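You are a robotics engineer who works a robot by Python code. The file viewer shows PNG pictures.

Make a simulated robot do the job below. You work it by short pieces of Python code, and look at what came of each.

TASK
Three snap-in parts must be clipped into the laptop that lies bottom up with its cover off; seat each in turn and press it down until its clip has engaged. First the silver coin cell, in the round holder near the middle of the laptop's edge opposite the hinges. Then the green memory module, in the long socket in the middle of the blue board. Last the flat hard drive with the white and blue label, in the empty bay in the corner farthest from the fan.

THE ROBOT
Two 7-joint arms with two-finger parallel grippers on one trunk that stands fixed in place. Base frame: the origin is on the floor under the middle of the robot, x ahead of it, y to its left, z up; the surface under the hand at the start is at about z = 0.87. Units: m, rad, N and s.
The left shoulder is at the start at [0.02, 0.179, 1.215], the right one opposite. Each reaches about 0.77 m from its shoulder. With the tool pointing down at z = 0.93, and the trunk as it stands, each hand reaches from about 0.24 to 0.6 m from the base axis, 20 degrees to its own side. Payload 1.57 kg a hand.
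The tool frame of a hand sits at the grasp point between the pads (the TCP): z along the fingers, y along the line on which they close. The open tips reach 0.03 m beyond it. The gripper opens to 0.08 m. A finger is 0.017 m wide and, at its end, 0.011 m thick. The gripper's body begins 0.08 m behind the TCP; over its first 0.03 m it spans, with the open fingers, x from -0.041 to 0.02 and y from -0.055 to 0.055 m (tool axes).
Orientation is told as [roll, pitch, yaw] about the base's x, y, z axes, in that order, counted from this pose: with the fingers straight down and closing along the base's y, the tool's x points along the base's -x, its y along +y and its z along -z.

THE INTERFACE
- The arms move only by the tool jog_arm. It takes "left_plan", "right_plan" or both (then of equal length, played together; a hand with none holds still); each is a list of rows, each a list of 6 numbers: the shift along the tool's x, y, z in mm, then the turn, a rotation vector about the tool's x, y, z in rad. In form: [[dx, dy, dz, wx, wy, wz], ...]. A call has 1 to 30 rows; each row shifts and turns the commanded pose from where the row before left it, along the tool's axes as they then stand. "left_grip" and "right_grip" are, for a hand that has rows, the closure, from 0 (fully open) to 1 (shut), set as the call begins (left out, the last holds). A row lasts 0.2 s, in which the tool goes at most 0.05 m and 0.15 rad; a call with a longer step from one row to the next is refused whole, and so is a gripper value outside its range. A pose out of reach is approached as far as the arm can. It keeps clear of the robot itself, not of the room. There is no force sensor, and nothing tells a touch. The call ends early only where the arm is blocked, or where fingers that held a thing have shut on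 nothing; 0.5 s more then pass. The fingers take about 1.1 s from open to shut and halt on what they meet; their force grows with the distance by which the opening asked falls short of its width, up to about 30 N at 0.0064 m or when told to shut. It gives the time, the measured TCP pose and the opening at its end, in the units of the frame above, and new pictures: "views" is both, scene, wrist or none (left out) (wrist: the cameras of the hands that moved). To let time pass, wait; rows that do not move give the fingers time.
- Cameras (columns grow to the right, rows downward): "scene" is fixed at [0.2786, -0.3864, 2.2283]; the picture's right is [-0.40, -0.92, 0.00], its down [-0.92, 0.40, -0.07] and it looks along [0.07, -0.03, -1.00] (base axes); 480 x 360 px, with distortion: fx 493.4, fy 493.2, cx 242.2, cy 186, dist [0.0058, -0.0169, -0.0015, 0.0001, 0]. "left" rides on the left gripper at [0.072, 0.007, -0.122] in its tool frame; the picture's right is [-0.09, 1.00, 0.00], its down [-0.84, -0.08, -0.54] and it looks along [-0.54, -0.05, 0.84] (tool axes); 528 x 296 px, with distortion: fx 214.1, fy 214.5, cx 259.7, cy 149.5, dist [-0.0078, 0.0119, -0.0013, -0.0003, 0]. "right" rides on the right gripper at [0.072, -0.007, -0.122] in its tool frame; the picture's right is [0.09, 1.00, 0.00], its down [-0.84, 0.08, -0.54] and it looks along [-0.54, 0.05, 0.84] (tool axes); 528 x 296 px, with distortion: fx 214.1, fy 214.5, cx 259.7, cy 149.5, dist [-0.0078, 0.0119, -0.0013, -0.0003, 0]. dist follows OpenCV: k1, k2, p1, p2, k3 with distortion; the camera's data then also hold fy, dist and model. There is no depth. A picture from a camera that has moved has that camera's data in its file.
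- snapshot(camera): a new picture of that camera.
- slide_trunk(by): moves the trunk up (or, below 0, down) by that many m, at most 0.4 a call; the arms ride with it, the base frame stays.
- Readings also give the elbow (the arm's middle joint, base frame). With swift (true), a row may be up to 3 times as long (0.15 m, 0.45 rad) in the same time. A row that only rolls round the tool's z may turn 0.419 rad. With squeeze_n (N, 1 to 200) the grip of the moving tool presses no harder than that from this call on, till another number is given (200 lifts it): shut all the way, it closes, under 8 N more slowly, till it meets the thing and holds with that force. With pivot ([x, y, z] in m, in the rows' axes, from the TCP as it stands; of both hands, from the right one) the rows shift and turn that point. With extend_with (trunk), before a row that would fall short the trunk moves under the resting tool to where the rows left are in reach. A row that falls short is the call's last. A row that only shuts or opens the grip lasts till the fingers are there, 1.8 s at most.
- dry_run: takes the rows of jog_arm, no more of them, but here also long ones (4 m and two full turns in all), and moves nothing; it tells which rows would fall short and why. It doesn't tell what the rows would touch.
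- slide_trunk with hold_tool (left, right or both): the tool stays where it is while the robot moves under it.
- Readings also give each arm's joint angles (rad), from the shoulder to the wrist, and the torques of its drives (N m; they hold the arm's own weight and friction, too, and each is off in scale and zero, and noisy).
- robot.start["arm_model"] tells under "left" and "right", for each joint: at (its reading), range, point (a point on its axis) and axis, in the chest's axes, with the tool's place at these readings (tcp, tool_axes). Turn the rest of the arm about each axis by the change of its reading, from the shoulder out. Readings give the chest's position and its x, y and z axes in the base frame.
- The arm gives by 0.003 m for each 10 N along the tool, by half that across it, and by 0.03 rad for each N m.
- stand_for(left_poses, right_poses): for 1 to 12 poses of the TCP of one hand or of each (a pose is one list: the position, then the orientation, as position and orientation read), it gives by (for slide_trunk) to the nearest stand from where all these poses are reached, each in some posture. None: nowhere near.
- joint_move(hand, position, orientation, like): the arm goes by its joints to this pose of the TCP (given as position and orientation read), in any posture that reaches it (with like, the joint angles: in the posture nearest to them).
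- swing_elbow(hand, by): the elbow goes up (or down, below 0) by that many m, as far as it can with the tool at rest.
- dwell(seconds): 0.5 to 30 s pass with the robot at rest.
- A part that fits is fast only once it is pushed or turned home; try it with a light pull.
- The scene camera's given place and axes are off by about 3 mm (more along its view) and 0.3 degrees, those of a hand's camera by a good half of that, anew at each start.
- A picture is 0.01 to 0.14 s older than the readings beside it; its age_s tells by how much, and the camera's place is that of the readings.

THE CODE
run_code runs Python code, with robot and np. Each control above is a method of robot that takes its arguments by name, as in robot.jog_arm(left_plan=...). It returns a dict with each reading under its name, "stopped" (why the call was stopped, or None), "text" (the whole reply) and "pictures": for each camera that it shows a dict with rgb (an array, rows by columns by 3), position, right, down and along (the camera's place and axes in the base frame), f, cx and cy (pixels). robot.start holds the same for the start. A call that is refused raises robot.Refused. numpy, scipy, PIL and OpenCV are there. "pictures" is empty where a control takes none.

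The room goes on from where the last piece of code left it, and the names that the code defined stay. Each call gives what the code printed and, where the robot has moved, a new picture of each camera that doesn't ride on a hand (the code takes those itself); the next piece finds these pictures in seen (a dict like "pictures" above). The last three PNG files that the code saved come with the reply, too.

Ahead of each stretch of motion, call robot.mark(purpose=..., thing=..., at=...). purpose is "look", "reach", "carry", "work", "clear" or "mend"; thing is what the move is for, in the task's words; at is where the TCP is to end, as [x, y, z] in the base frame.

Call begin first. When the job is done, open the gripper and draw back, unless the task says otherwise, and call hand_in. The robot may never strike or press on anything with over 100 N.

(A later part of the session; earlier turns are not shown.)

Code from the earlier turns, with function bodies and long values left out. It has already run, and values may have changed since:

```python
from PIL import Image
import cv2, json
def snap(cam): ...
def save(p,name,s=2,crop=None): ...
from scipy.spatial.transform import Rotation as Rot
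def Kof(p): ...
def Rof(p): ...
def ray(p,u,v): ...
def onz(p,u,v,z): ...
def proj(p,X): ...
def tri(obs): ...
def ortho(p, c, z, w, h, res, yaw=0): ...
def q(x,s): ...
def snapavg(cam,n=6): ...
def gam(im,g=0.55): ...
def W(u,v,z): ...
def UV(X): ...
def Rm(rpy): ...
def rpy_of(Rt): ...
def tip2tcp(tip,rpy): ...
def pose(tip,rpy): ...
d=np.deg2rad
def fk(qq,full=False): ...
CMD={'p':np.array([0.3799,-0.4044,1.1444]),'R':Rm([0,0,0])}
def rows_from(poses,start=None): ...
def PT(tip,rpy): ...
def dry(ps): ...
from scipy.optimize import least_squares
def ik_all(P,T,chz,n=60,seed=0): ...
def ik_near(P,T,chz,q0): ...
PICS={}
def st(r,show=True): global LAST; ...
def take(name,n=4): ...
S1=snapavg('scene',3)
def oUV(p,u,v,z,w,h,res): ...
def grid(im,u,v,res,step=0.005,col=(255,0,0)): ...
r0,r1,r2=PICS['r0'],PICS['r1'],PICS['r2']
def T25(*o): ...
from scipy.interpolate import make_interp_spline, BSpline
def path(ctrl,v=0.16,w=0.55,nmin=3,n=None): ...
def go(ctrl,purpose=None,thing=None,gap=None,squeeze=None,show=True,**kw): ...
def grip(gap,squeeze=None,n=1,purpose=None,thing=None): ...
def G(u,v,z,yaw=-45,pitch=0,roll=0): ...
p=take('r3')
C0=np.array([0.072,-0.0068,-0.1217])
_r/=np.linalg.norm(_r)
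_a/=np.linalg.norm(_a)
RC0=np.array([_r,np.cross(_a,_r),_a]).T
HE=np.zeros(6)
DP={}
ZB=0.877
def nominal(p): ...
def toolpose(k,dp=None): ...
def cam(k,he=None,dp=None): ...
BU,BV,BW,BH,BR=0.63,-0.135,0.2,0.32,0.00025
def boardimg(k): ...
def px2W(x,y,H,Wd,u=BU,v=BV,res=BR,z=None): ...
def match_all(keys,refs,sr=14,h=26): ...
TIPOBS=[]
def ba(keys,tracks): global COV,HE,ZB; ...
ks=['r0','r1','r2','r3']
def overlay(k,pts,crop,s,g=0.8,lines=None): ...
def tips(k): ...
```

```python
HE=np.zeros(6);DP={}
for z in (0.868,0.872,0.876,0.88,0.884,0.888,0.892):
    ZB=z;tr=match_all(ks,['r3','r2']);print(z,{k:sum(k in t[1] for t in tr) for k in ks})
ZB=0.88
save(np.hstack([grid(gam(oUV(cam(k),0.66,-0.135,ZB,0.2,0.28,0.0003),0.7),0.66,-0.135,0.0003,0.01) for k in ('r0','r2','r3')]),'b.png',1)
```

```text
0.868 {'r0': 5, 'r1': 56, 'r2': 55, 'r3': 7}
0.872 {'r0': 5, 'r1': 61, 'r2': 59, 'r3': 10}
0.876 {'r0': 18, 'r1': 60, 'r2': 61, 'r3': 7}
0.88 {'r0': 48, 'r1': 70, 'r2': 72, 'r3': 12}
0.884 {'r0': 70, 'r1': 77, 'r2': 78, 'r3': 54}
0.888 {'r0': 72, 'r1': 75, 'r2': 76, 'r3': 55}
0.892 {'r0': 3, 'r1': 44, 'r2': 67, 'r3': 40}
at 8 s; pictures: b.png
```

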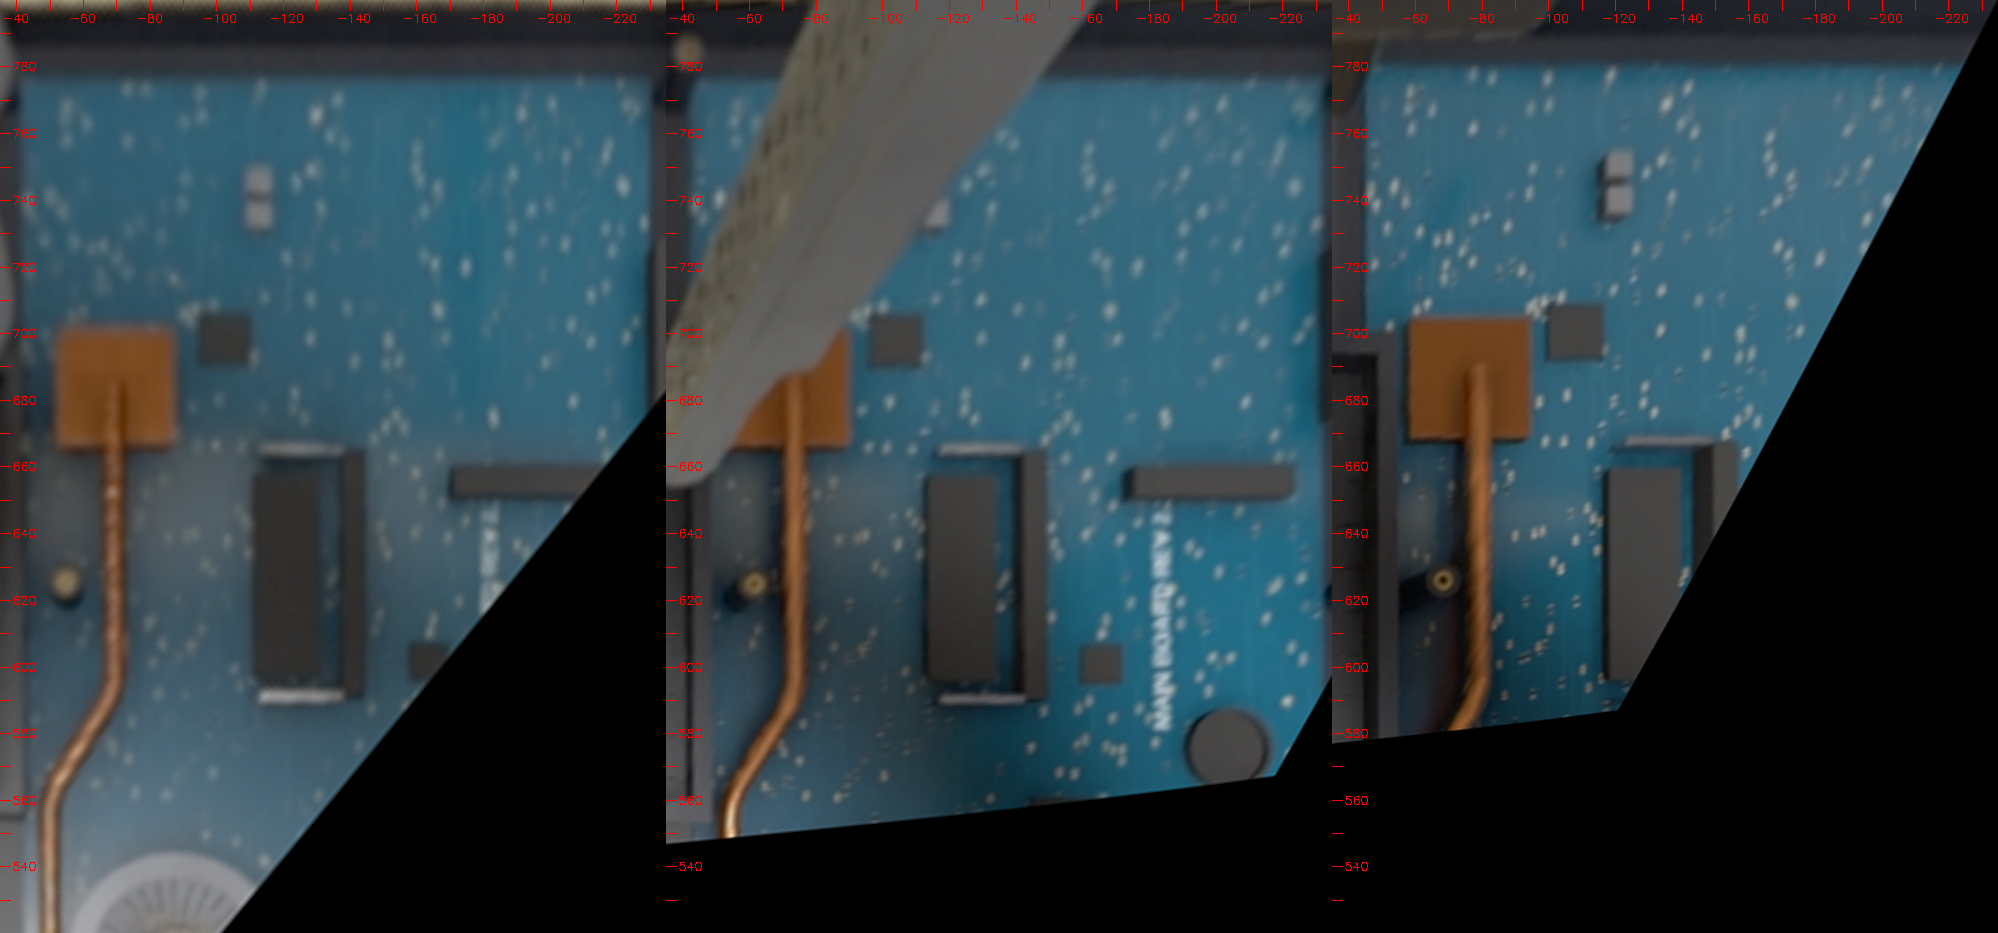

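```python
HE=np.zeros(6);DP={};ZB=0.886
for it in range(2):
    tr=match_all(ks,['r3','r2','r1']);ba(ks,tr)
for k in ks: print(k,DP[k]*1000)
save(np.vstack([overlay(k,tips(k),(180,90,350,150),10) for k in ('r2','r3')]),'a.png',1)
save(np.hstack([grid(oUV(cam(k),0.61,0.065,0.873,0.09,0.14,0.00015),0.61,0.065,0.00015) for k in ('r0','r2','r3')]),'b.png',1)
```

```text
n 110 {'r0': 80, 'r1': 86, 'r2': 88, 'r3': 57} rms 0.32
HE [-0.5403  0.1545  0.0039  0.3573 -1.9999  0.2359] ZB 0.88655 sd [0.7032 0.71   1.4999 1.1955 1.2384 2.8561 1.6454]
n 107 {'r0': 76, 'r1': 83, 'r2': 87, 'r3': 57} rms 0.32
HE [-0.4628  0.1049  0.0045  0.1951 -2.1392  0.3466] ZB 0.88651 sd [0.7122 0.7153 1.4999 1.2093 1.2505 2.8564 1.6455]
r0 [ 0.002   0.0226  0.0717 -0.264   0.2201 -0.4242]
r1 [-0.0227 -0.1269 -0.3249  1.3897 -0.2248  1.0155]
r2 [ 0.0667 -0.1148  0.5633 -1.762  -0.0282 -0.5875]
r3 [-0.046   0.219  -0.3101  0.2342 -0.224  -0.0454]
at 8 s; pictures: a.png, b.png
```

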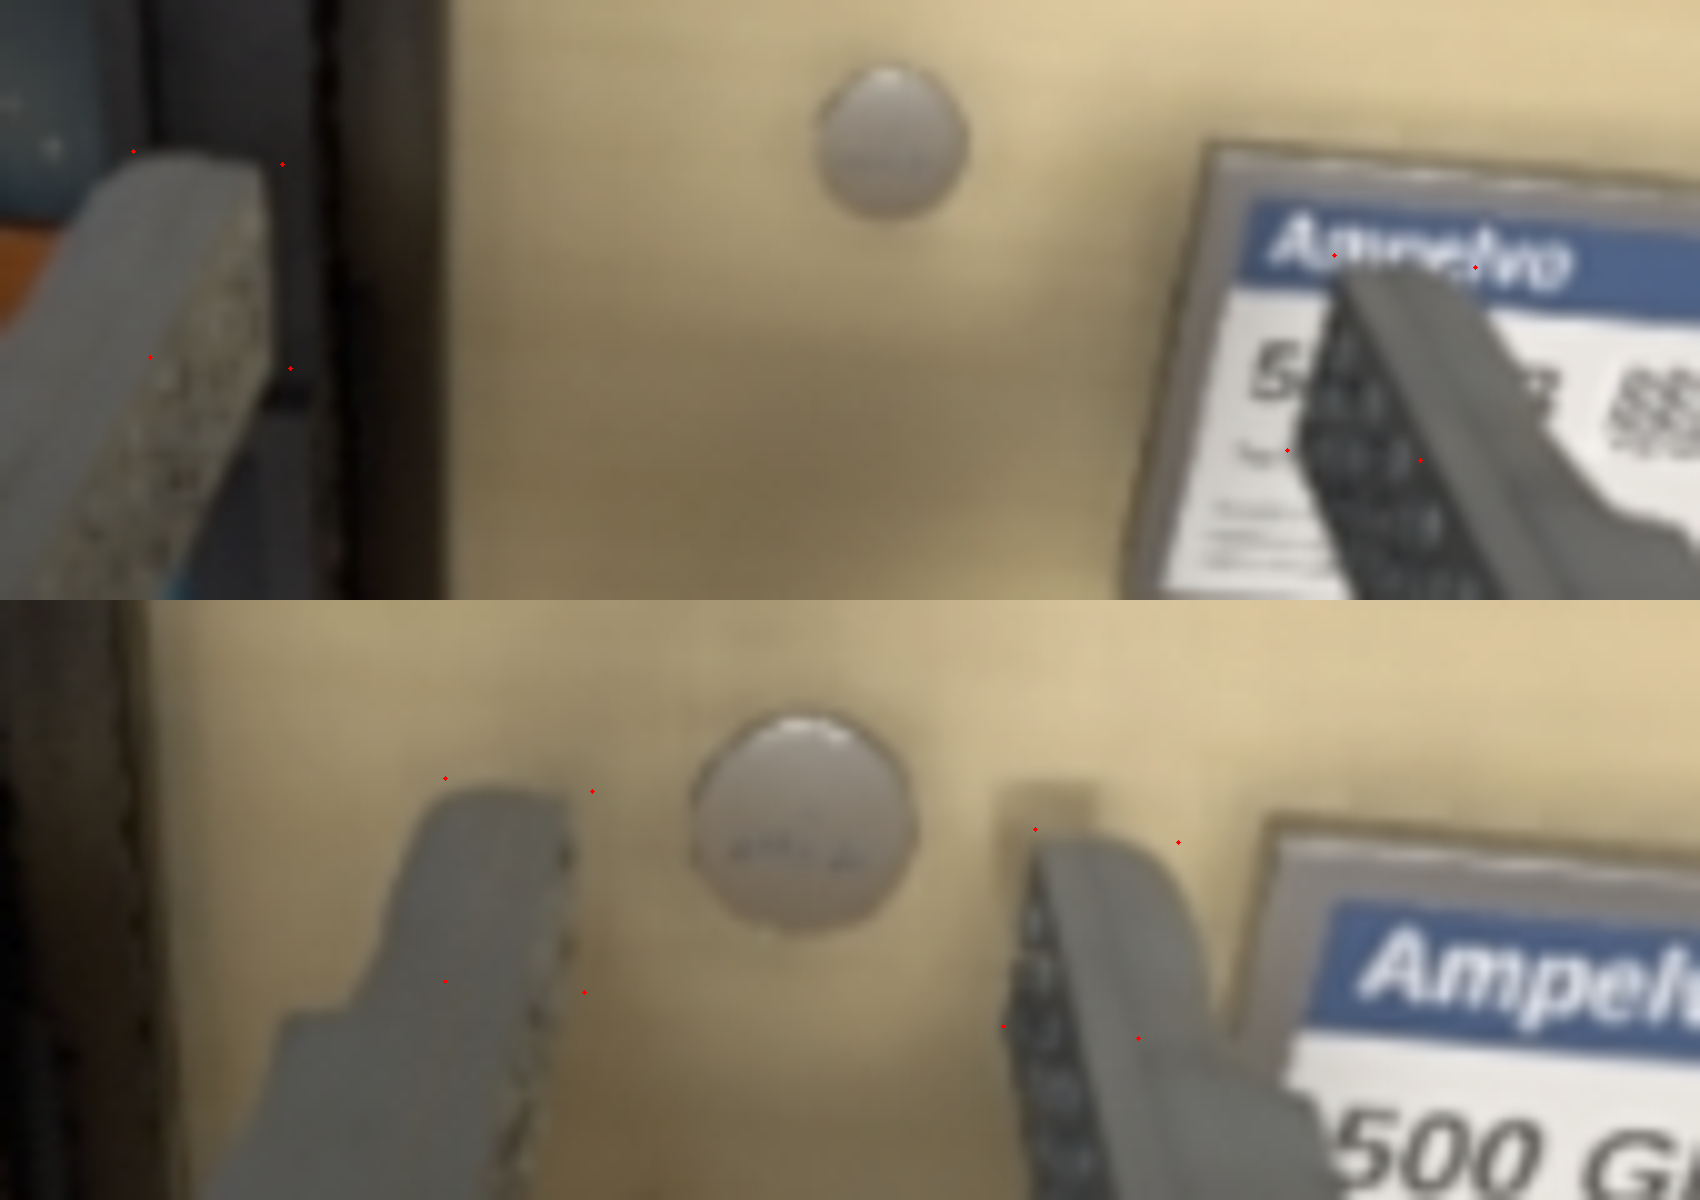

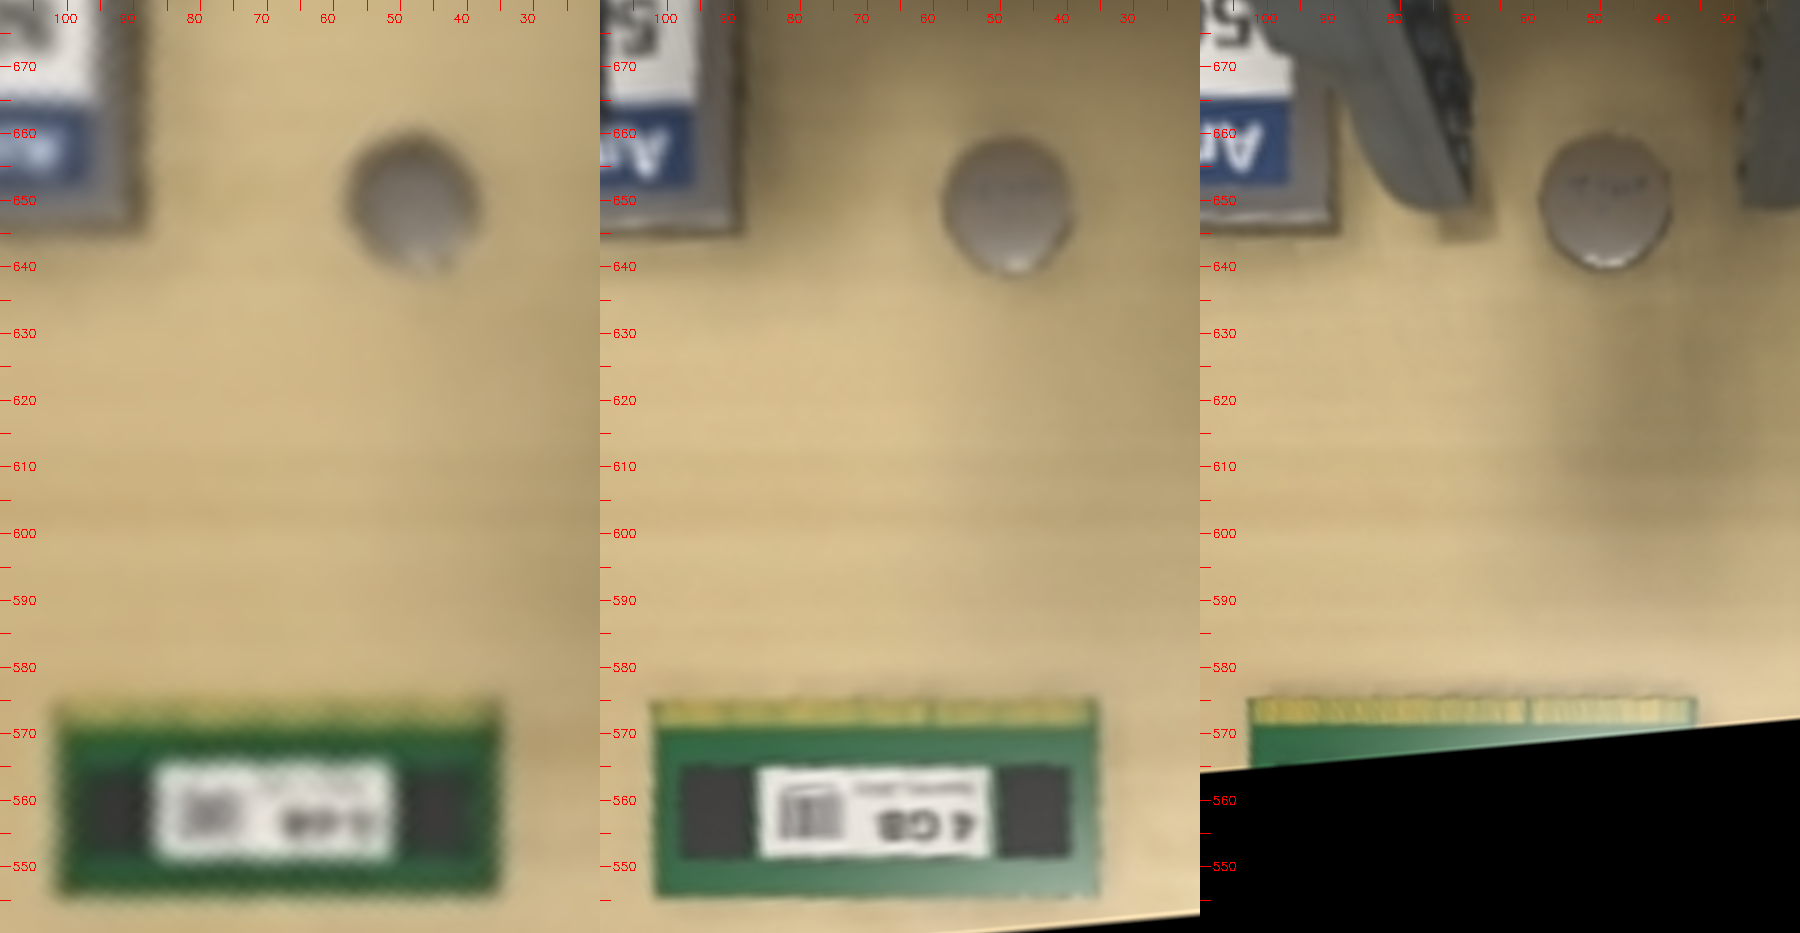

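```python
TIPOBS=[('r2',[0,0,0.03],np.array([180+79.3-.45,90+30.9-.45]),0.5)]
tr=match_all(ks,['r3','r2','r1']);ba(ks,tr)
cc=UV(onz(cam('r3'),180+80.3-.45,70+42.0-.45,0.872));print(cc)
go([G(cc[0],cc[1],0.885),G(cc[0],cc[1],0.8698)],'reach','silver coin cell',v=0.05)
p=take('r4');p['contact']=True
ks.append('r4');tr=match_all(ks,['r3','r2','r1']);ba(ks,tr)
def tippos(k):
    P,T=toolpose(k);return UV(P+0.03*T[:,2]),np.round(np.rad2deg(rpy_of(T)),2)
for k in ks: print(k,tippos(k))
save(overlay('r4',tips('r4'),(180,80,350,160),10),'a.png',1)
```

```text
n 107 {'r0': 78, 'r1': 84, 'r2': 87, 'r3': 57} rms 0.33
HE [-0.4481  0.7968 -0.3221  0.4363 -2.4065  0.654 ] ZB 0.88668 sd [0.5637 0.4329 1.1148 1.18   1.2204 2.7563 1.1888]
[0.6497 0.0498 0.872 ]
t 9.1 stop None tipUV [0.6495 0.0501 0.8703] err mm(UVZ) [-0.14  0.22  0.5 ] rot [0.     0.     0.0014] gap 0.0334
   q [1.517, 0.88, -1.466, 0.845, 1.503, -1.595, 0.747] tau [12.17, 0.27, 3.08, 0.52, 0.0, 0.26, -0.08] elbow [0.2288, -0.3855, 1.1034] chest [-0.0007, -0.0009, 1.1129]
n 106 {'r0': 75, 'r1': 82, 'r2': 86, 'r3': 57, 'r4': 39} rms 0.33
HE [-0.4308  0.7366 -0.3151  0.1587 -2.5301  0.4331] ZB 0.88667 sd [0.5576 0.4253 1.1133 1.1159 1.1512 2.7443 1.1634]
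r0 (array([ 0.5545, -0.0173,  1.1141]), array([-0.03, -0.01,  0.01]))
r1 (array([0.6217, 0.0356, 1.0792]), array([  0.04,   0.12, -44.99]))
r2 (array([0.6222, 0.0355, 0.981 ]), array([ -0.11,  -0.08, -44.99]))
r3 (array([0.6476, 0.0492, 0.8947]), array([ -0.04,   0.08, -44.98]))
r4 (array([0.6494, 0.0499, 0.8704]), array([ -0.  ,   0.  , -44.94]))
at 9 s; pictures: scene, a.png
```

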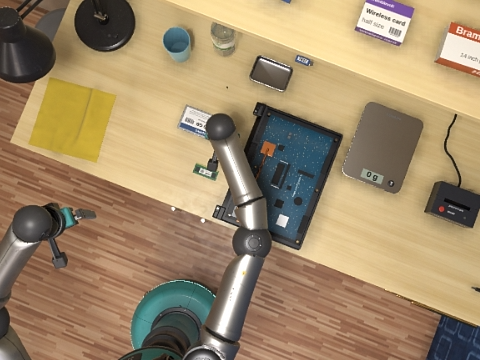

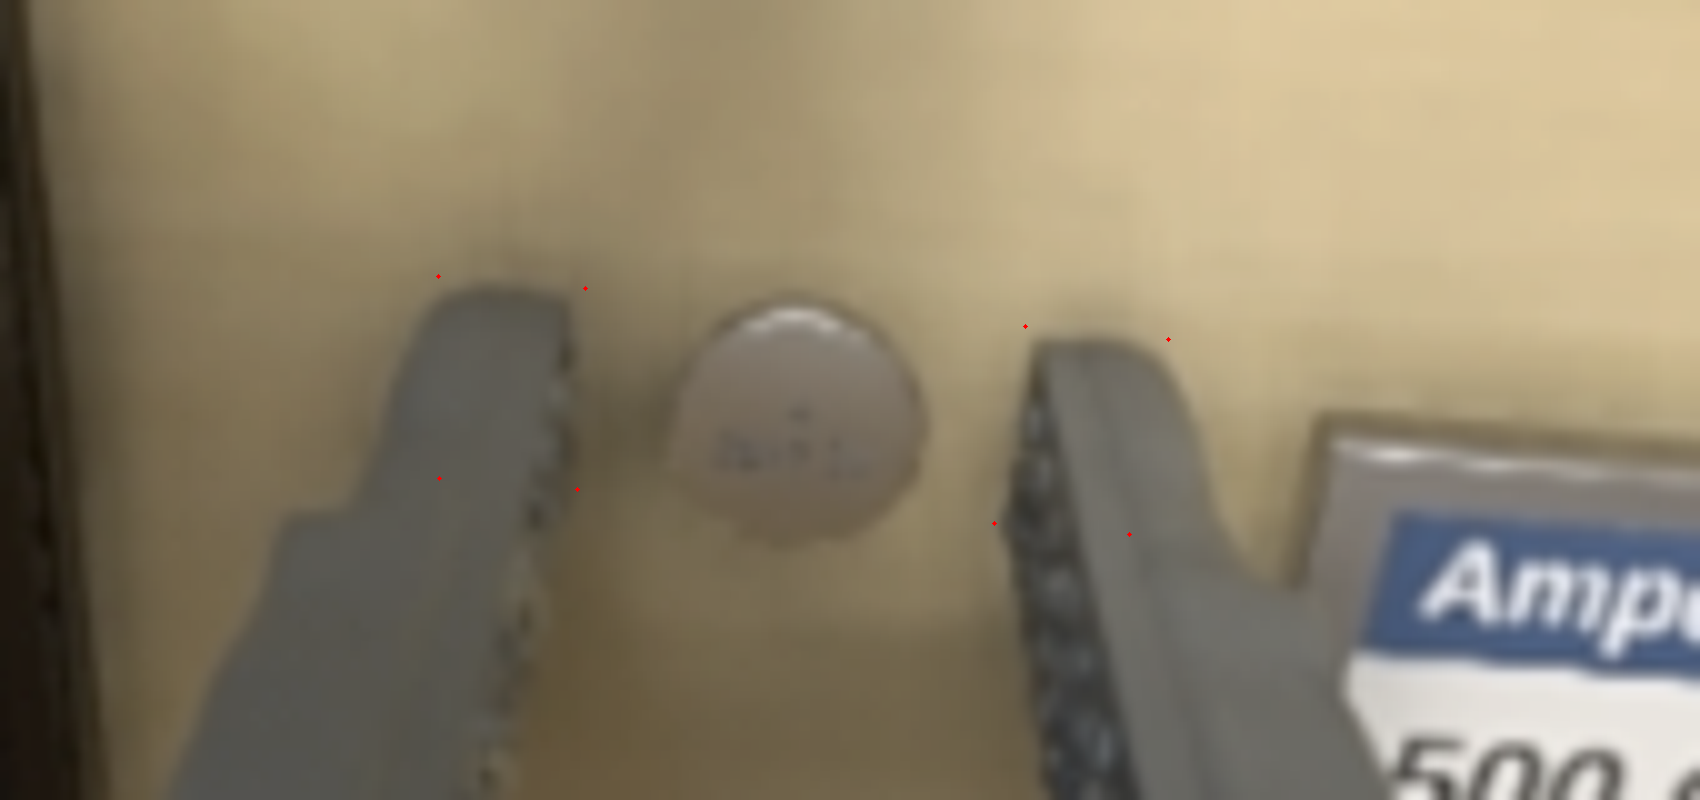

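```python
grip(0.0,squeeze=20,purpose='reach',thing='silver coin cell')
p=take('r5');p['contact']=True
save(overlay('r5',tips('r5'),(180,80,350,160),10),'a.png',1)
# holder from earlier views
ims=[]
for z in (0.8867,0.890):
    ims.append(np.hstack([grid(gam(oUV(cam(k),0.577,-0.195,z,0.06,0.05,0.0001),0.6),0.577,-0.195,0.0001) for k in ('r1','r2')]+[grid(gam(oUV(S1,0.577,-0.195,z,0.06,0.05,0.0001),0.6),0.577,-0.195,0.0001)]))
save(np.vstack(ims),'b.png',1)
```

```text
t 10.3 stop None tipUV [0.6497 0.0501 0.8703] err mm(UVZ) [0.   0.22 0.5 ] rot [0.     0.     0.0014] gap 0.0186
   q [1.517, 0.881, -1.466, 0.846, 1.503, -1.595, 0.749] tau [13.59, 1.04, 2.95, 0.35, -0.01, 0.16, -0.08] elbow [0.2288, -0.3855, 1.1034] chest [-0.0006, -0.0009, 1.1129]
at 10 s; pictures: scene, a.png, b.png
```

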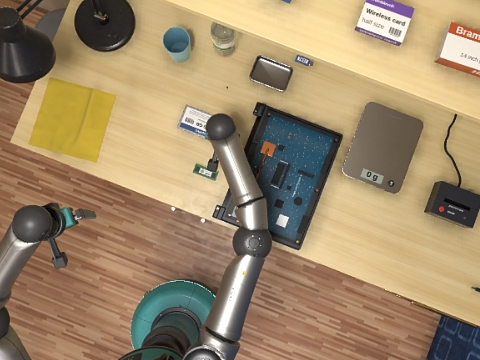

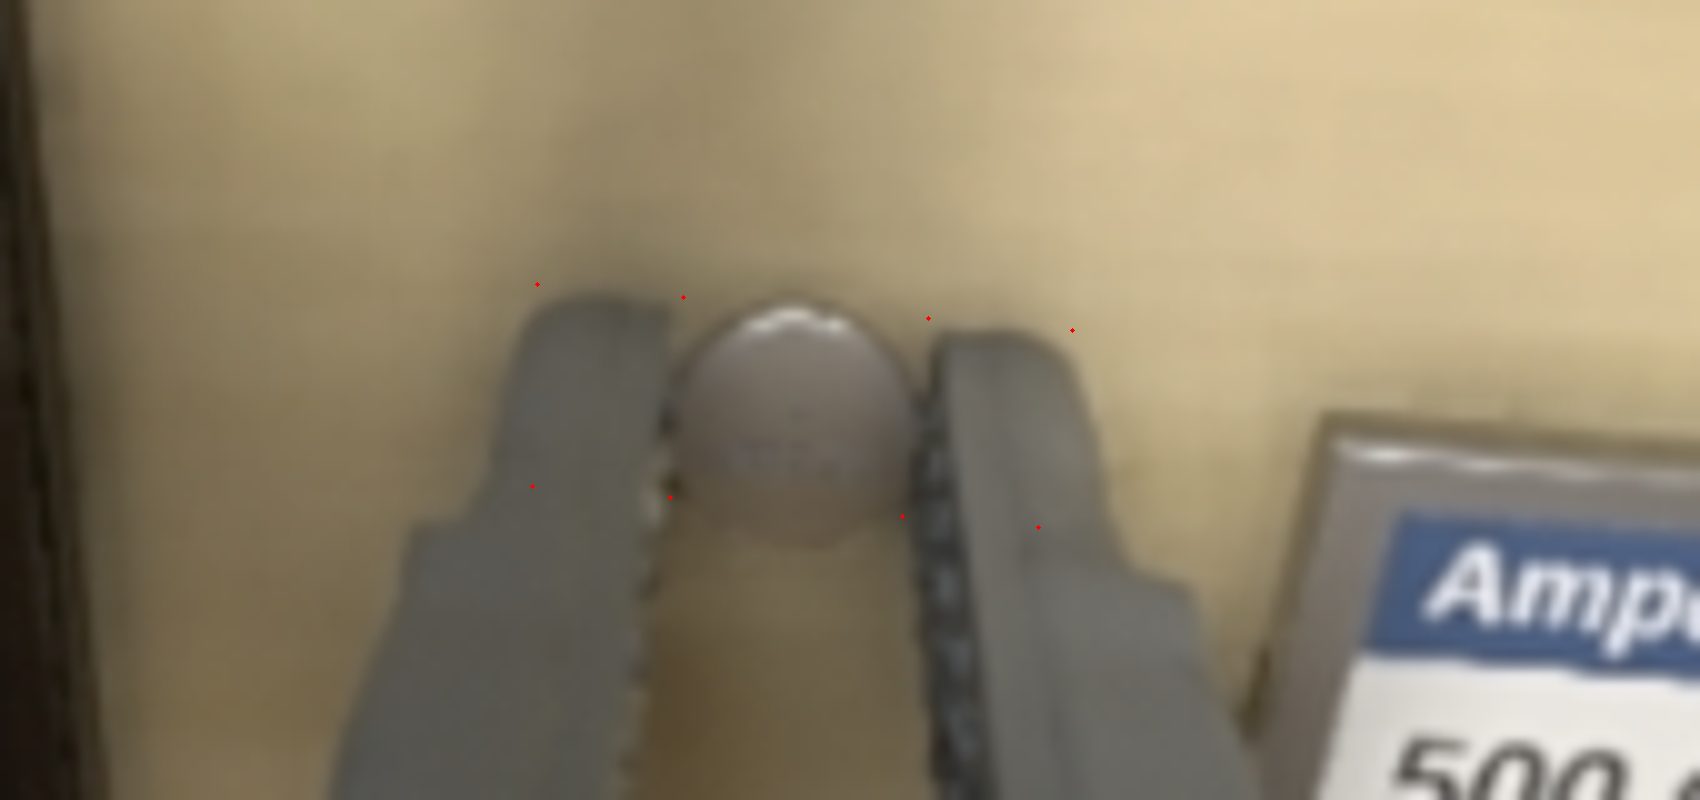

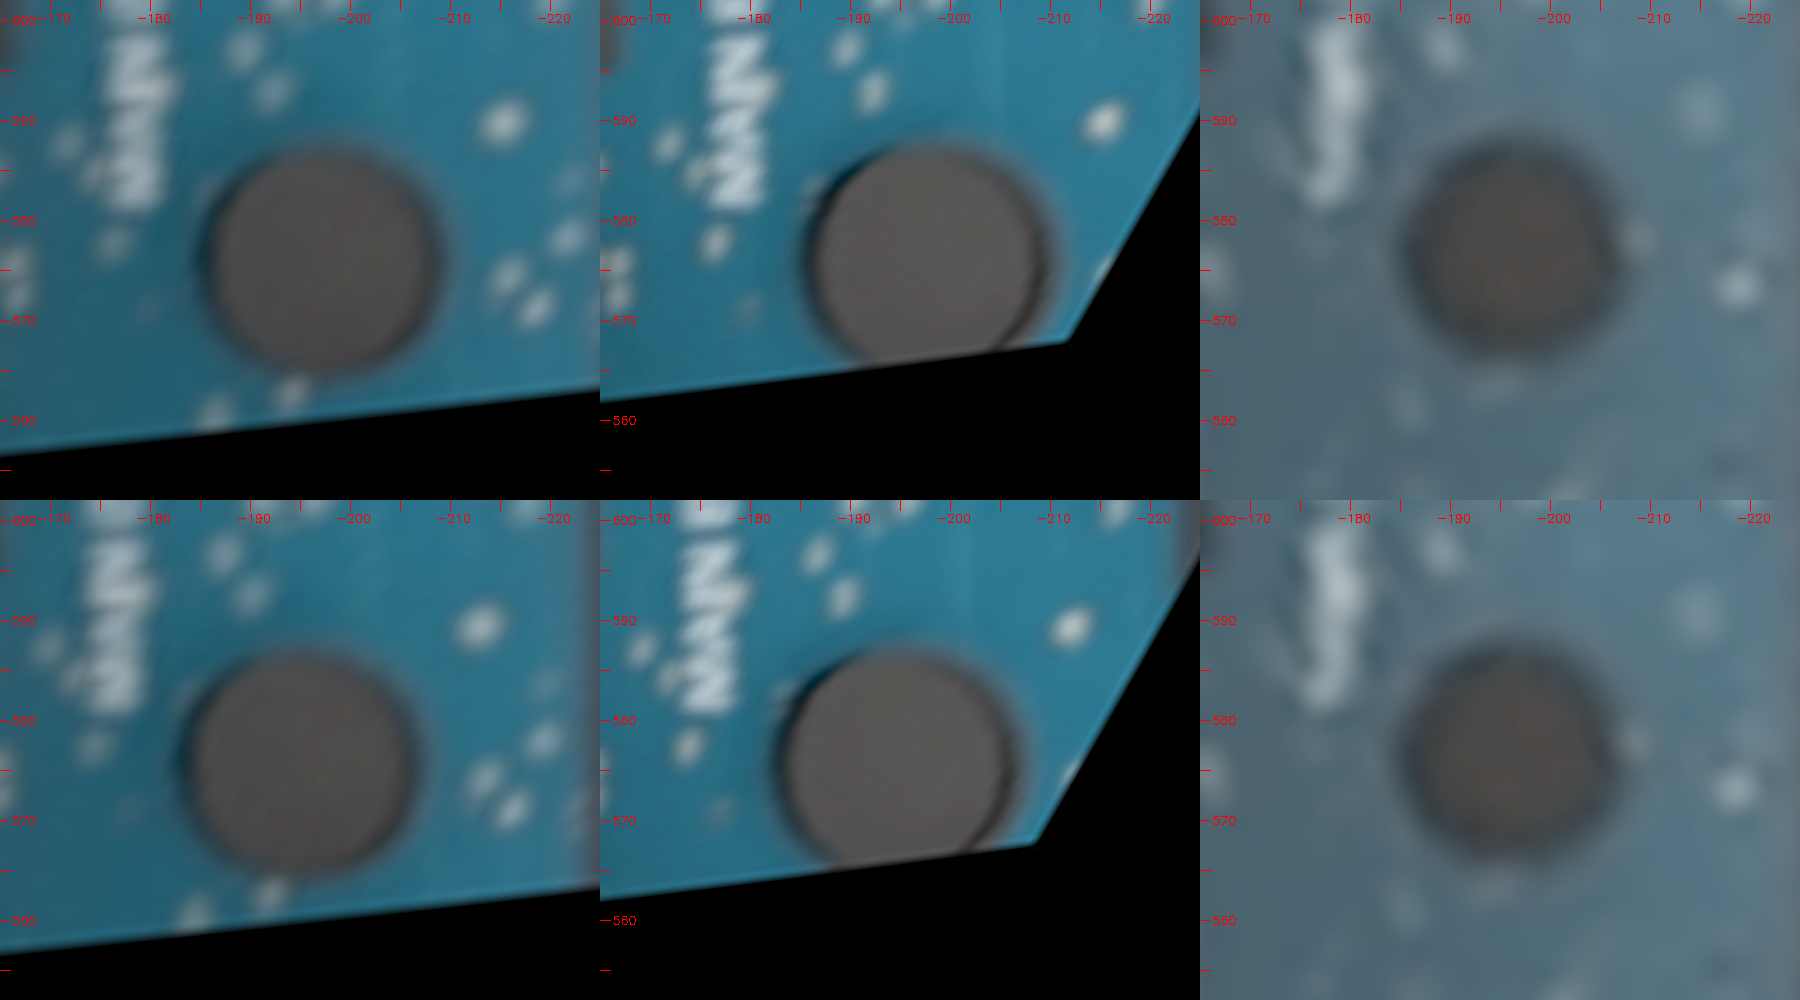

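```python
go([G(0.6497,0.0498,0.95),G(0.61,-0.07,0.96),G(0.5758,-0.196,0.95),G(0.5758,-0.196,0.93)],'carry','silver coin cell')
p=take('r6');save(p,'r.png',2.5)
ks.append('r6');tr=match_all(ks,['r6','r3','r2']);ba(ks,tr)
print(tippos('r6'))
save(overlay('r6',tips('r6'),(180,60,350,160),10,0.6),'a.png',1)
```

```text
t 13.4 stop None tipUV [ 0.5758 -0.1944  0.9312] err mm(UVZ) [-0.    1.62  1.2 ] rot [0.     0.     0.0014] gap 0.0186
   q [1.611, 1.686, -1.415, 1.511, 1.555, -1.765, 0.611] tau [4.44, 0.31, 4.17, 0.6, -0.07, 0.03, -0.08] elbow [0.0159, -0.4737, 1.1169] chest [0.0009, -0.0001, 1.1142]
n 111 {'r0': 77, 'r1': 85, 'r2': 83, 'r3': 59, 'r4': 42, 'r6': 48} rms 0.35
HE [-0.8051  0.8768  0.1421  0.3094 -2.0501  2.3269] ZB 0.88651 sd [0.4856 0.359  1.0472 0.7864 0.87   1.3629 1.0811]
(array([ 0.5759, -0.1953,  0.9305]), array([ -0.01,   0.  , -44.99]))
at 13 s; pictures: scene, r.png, a.png
```

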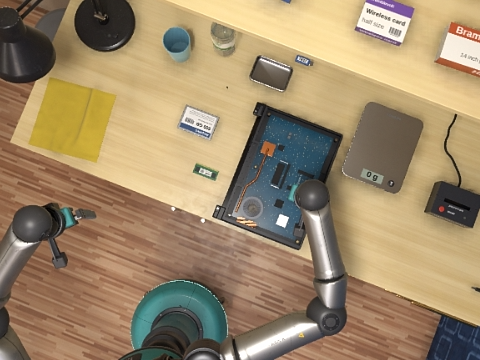

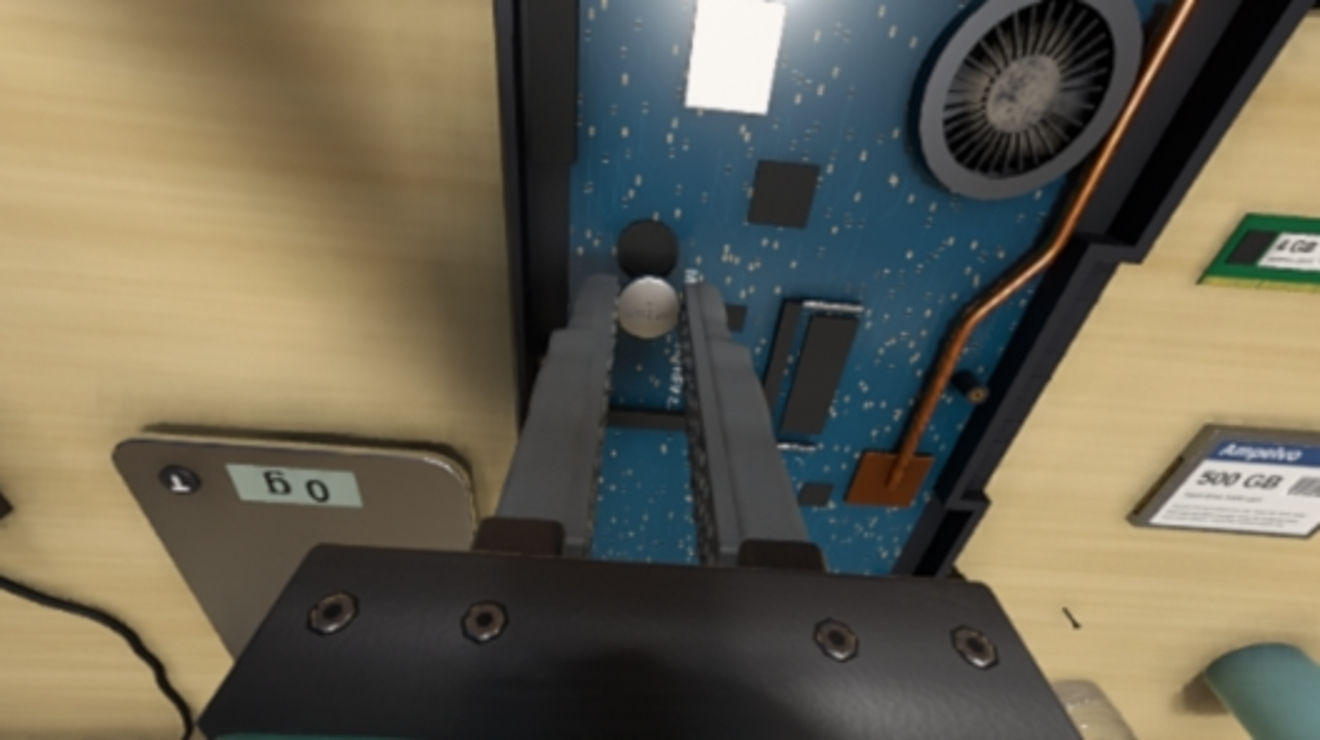

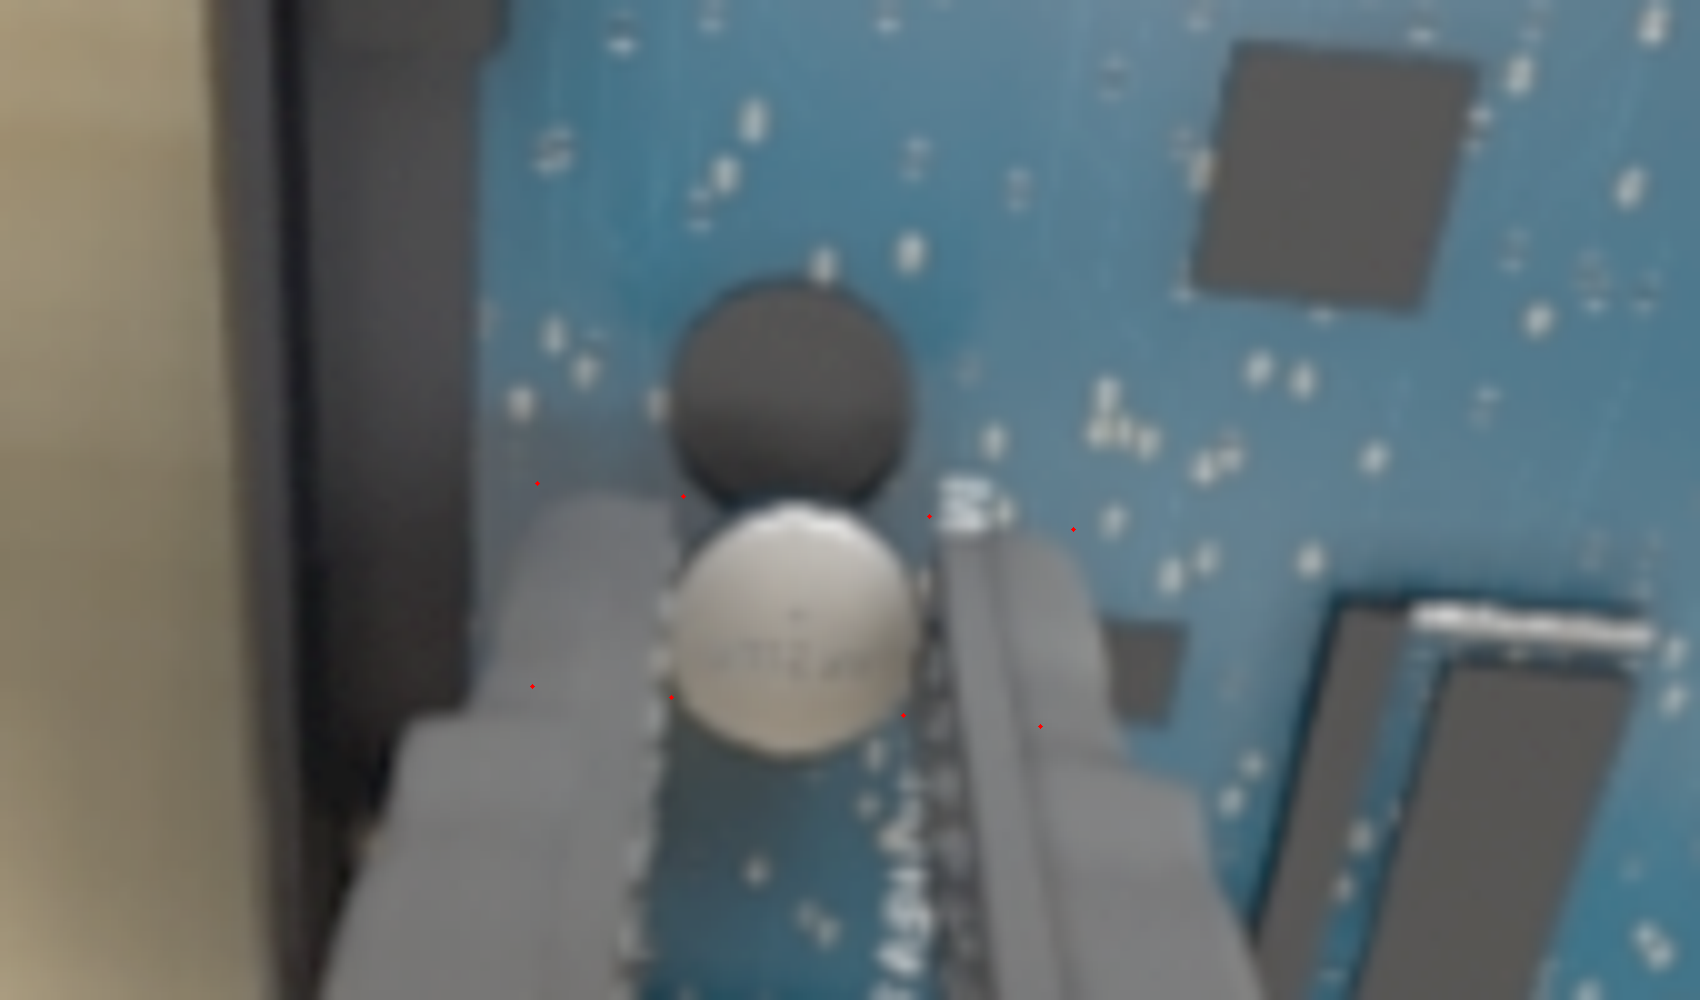

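```python
import inspect
def ba(keys,tracks,sp=0.0006,sr=0.0012,quiet=False):
    global HE,ZB,COV
    n=len(tracks);nk=len(keys)
    idx={k:[i for i,t in enumerate(tracks) if k in t[1]] for k in keys}
    ob={k:np.array([tracks[i][1][k] for i in idx[k]]).reshape(-1,2) for k in keys}
    x0=np.r_[HE,ZB,np.concatenate([DP.get(k,np.zeros(6)) for k in keys]),np.array([t[0][:2] for t in tracks]).ravel()]
    def f(x):
        he=x[:6];X=np.c_[x[7+6*nk:].reshape(-1,2),np.full(n,x[6])];r=[he/np.r_[[.0015]*3,[.003]*3]]
        for j,k in enumerate(keys):
            dp=x[7+6*j:13+6*j];r.append(dp/np.r_[[sp]*3,[sr]*3]/(1.3 if PICS[k].get('contact') else 1))
            if idx[k]:
                e=(proj(cam(k,he,dp),X[idx[k]])-ob[k])/0.15
                r.append((e/(1+(e**2).sum(1,keepdims=True)/4)**.4).ravel())
        for k,tp,uv,s in TIPOBS:
            P,T=toolpose(k,np.zeros(6));r.append((proj(cam(k,he,np.zeros(6)),P+T@np.array(tp))[0]-uv)/s)
        return np.concatenate(r)
    s=least_squares(f,x0,x_scale=0.001,max_nfev=12)
    x=s.x;HE=x[:6];ZB=x[6]
    for j,k in enumerate(keys): DP[k]=x[7+6*j:13+6*j]
    COV=np.linalg.inv(s.jac.T@s.jac)
    print('n',n,{k:len(idx[k]) for k in keys},'rms',np.sqrt(np.mean(s.fun**2)).round(2));print('HE',HE*1000,'ZB',round(ZB,5),'sd',np.sqrt(np.diag(COV))[:7]*1000)
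tr=match_all(ks,['r6','r3','r2']);ba(ks,tr)
for k in ks: print(k,tippos(k),'cmd',UV(PICS[k]['cmd'][0]),'meas',UV(PICS[k]['meas'][0]))
def circ(u,v,z,r): return np.array([W(u+r*np.cos(a),v+r*np.sin(a),z) for a in np.linspace(0,2*np.pi,48)])
c6=cam('r6');tp=tippos('r6')[0]
hc=UV(onz(c6,180+79.1-.45,60+40.2-.45,ZB+0.0013));print('holder',hc)
co=UV(onz(c6,180+79.6-.45,60+62.8-.45,tp[2]+0.0016));print('coin',co,co-tp)
print('coin on table',UV(tri([(cam('r3'),180+80.3-.45,70+42.0-.45),(cam('r4'),180+79.6-.45,80+42.1-.45),(cam('r2'),180+89.1-.45,90+14.0-.45),(cam('r0'),q(611,2.5),q(298,2.5))])[0]))
save(overlay('r6',[],(230,75,290,145),16,0.6,[circ(hc[0],hc[1],ZB,0.0115),circ(hc[0],hc[1],ZB+.0026,0.0115),circ(co[0],co[1],tp[2],0.01),circ(co[0],co[1],tp[2]+.0032,0.01)]),'a.png',1)
save(overlay('r2',[],(0,0,60,40),16,0.6,[circ(hc[0],hc[1],ZB,0.0115),circ(hc[0],hc[1],ZB+.0026,0.0115)]),'b.png',1)
```

```text
n 114 {'r0': 78, 'r1': 87, 'r2': 82, 'r3': 61, 'r4': 43, 'r6': 49} rms 0.47
HE [-0.7438  0.8558 -0.0565  0.1479 -1.72    1.2235] ZB 0.8866 sd [0.5928 0.395  1.1876 0.8132 0.8593 2.0331 1.2975]
r0 (array([ 0.5547, -0.017 ,  1.114 ]), array([-0.01,  0.03,  0.01])) cmd [ 0.5546 -0.0173  1.1444] meas [ 0.5543 -0.0175  1.1443]
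r1 (array([0.6217, 0.0355, 1.0791]), array([  0.05,   0.14, -44.98])) cmd [0.6223 0.0354 1.11  ] meas [0.621  0.0351 1.1093]
r2 (array([0.6221, 0.0356, 0.9813]), array([ -0.08,  -0.07, -45.  ])) cmd [0.6223 0.0354 1.01  ] meas [0.622  0.0356 1.0106]
r3 (array([0.6474, 0.0491, 0.8946]), array([ -0.07,   0.03, -44.96])) cmd [0.648 0.049 0.925] meas [0.6478 0.0489 0.9246]
r4 (array([0.6493, 0.0499, 0.8703]), array([ -0.03,  -0.01, -44.94])) cmd [0.6497 0.0498 0.8998] meas [0.6495 0.0501 0.9003]
r6 (array([ 0.5761, -0.1954,  0.9305]), array([ -0.01,  -0.  , -44.99])) cmd [ 0.5758 -0.196   0.96  ] meas [ 0.5758 -0.1944  0.9612]
holder [ 0.5749 -0.196   0.8879]
coin [ 0.5769 -0.1953  0.9321] [0.0008 0.0001 0.0016]
coin on table [0.6515 0.0501 0.8664]
at 13 s; pictures: a.png, b.png
```

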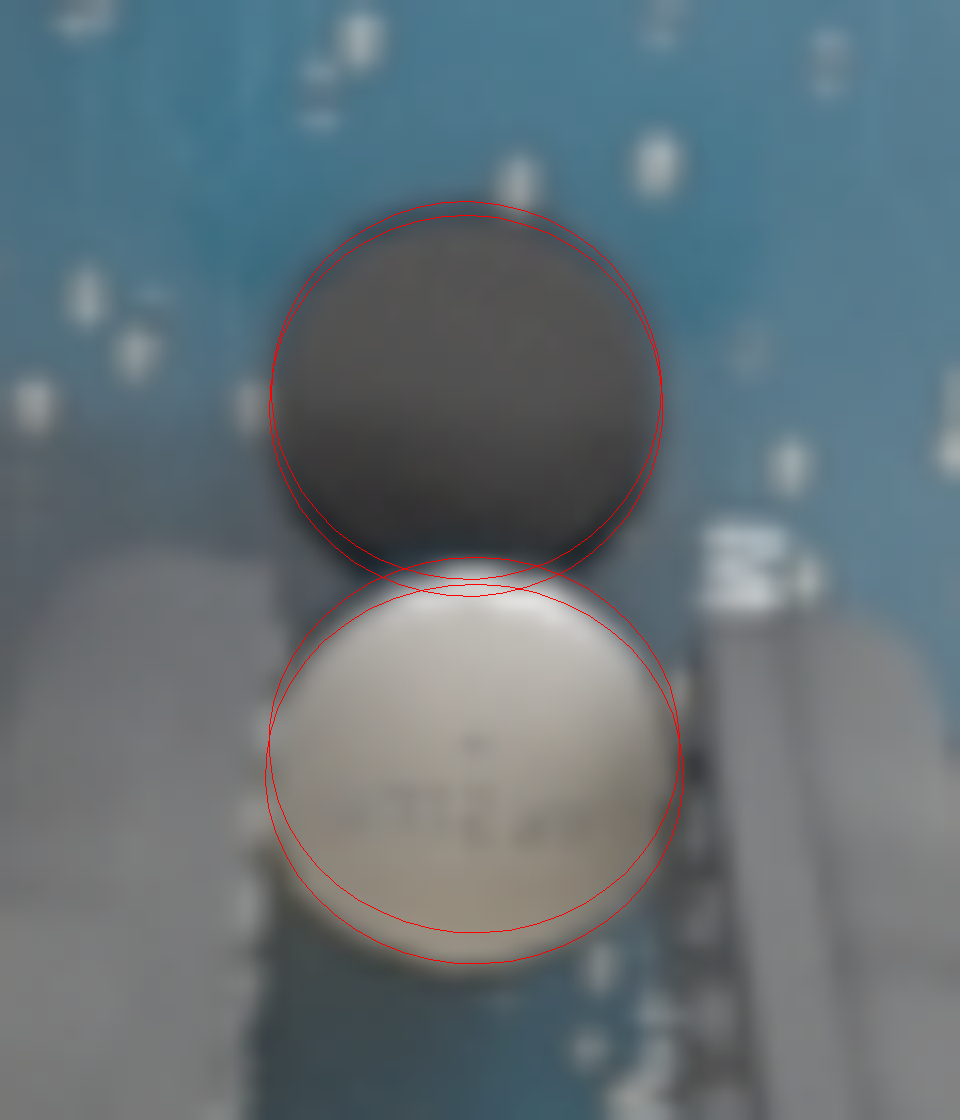

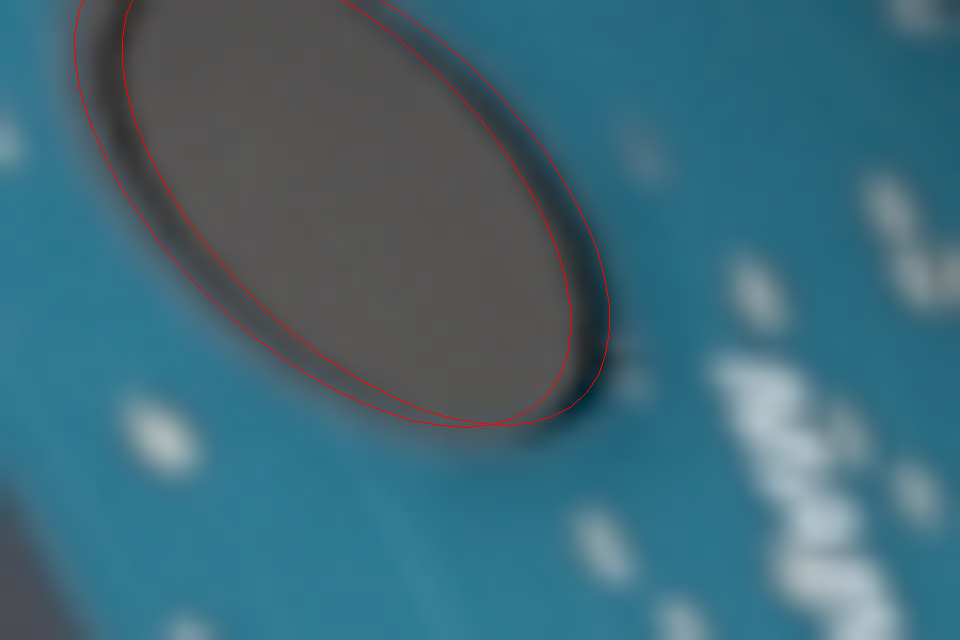

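```python
CU,CV=0.5744,-0.1963
go([G(CU,CV,0.91),G(CU,CV,0.8885)],'carry','silver coin cell',v=0.05)
def locate(k,refs,contact=True):
    # pose of one new picture against the board map
    PICS[k]['contact']=contact
    for it in range(2):
        tr=match_all(refs+[k],[k])
        X=np.array([np.mean([onz(cam(j),*uv,ZB) for j,uv in ob.items() if j!=k],0) for _,ob in tr if k in ob]);uv=np.array([ob[k] for _,ob in tr if k in ob])
        def f(dp):
            e=(proj(cam(k,None,dp),X)-uv)/0.15
            return np.r_[dp/np.r_[[.001]*3,[.002]*3],(e/(1+(e**2).sum(1,keepdims=True)/4)**.4).ravel()]
        s=least_squares(f,DP.get(k,np.zeros(6)),x_scale=0.001);DP[k]=s.x
    print(k,'n',len(X),'rms',np.sqrt(np.mean(s.fun**2)).round(2),'tip',tippos(k),'cmd tip',UV(PICS[k]['cmd'][0]+0.03*PICS[k]['cmd'][1][:,2]))
take('r7');locate('r7',['r6','r2','r3'])
save(overlay('r7',[],(225,90,295,150),16,0.6,[circ(0.5752,-0.1961,ZB+.0027,0.0117)]),'a.png',1)
```

```text
t 15.2 stop None tipUV [ 0.5757 -0.1968  0.889 ] err mm(UVZ) [ 1.26 -0.49  0.5 ] rot [0.     0.     0.0014] gap 0.0186
   q [1.585, 1.71, -1.532, 1.539, 1.567, -1.623, 0.614] tau [4.22, 0.77, 3.82, 0.19, -0.02, 0.22, -0.02] elbow [0.0076, -0.4718, 1.1158] chest [0.0003, 0.0002, 1.113]
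r7 n 57 rms 0.61 tip (array([ 0.5744, -0.1964,  0.8887]), array([ -0.05,  -0.  , -44.98])) cmd tip [ 0.5744 -0.1963  0.8885]
at 15 s; pictures: scene, a.png
```

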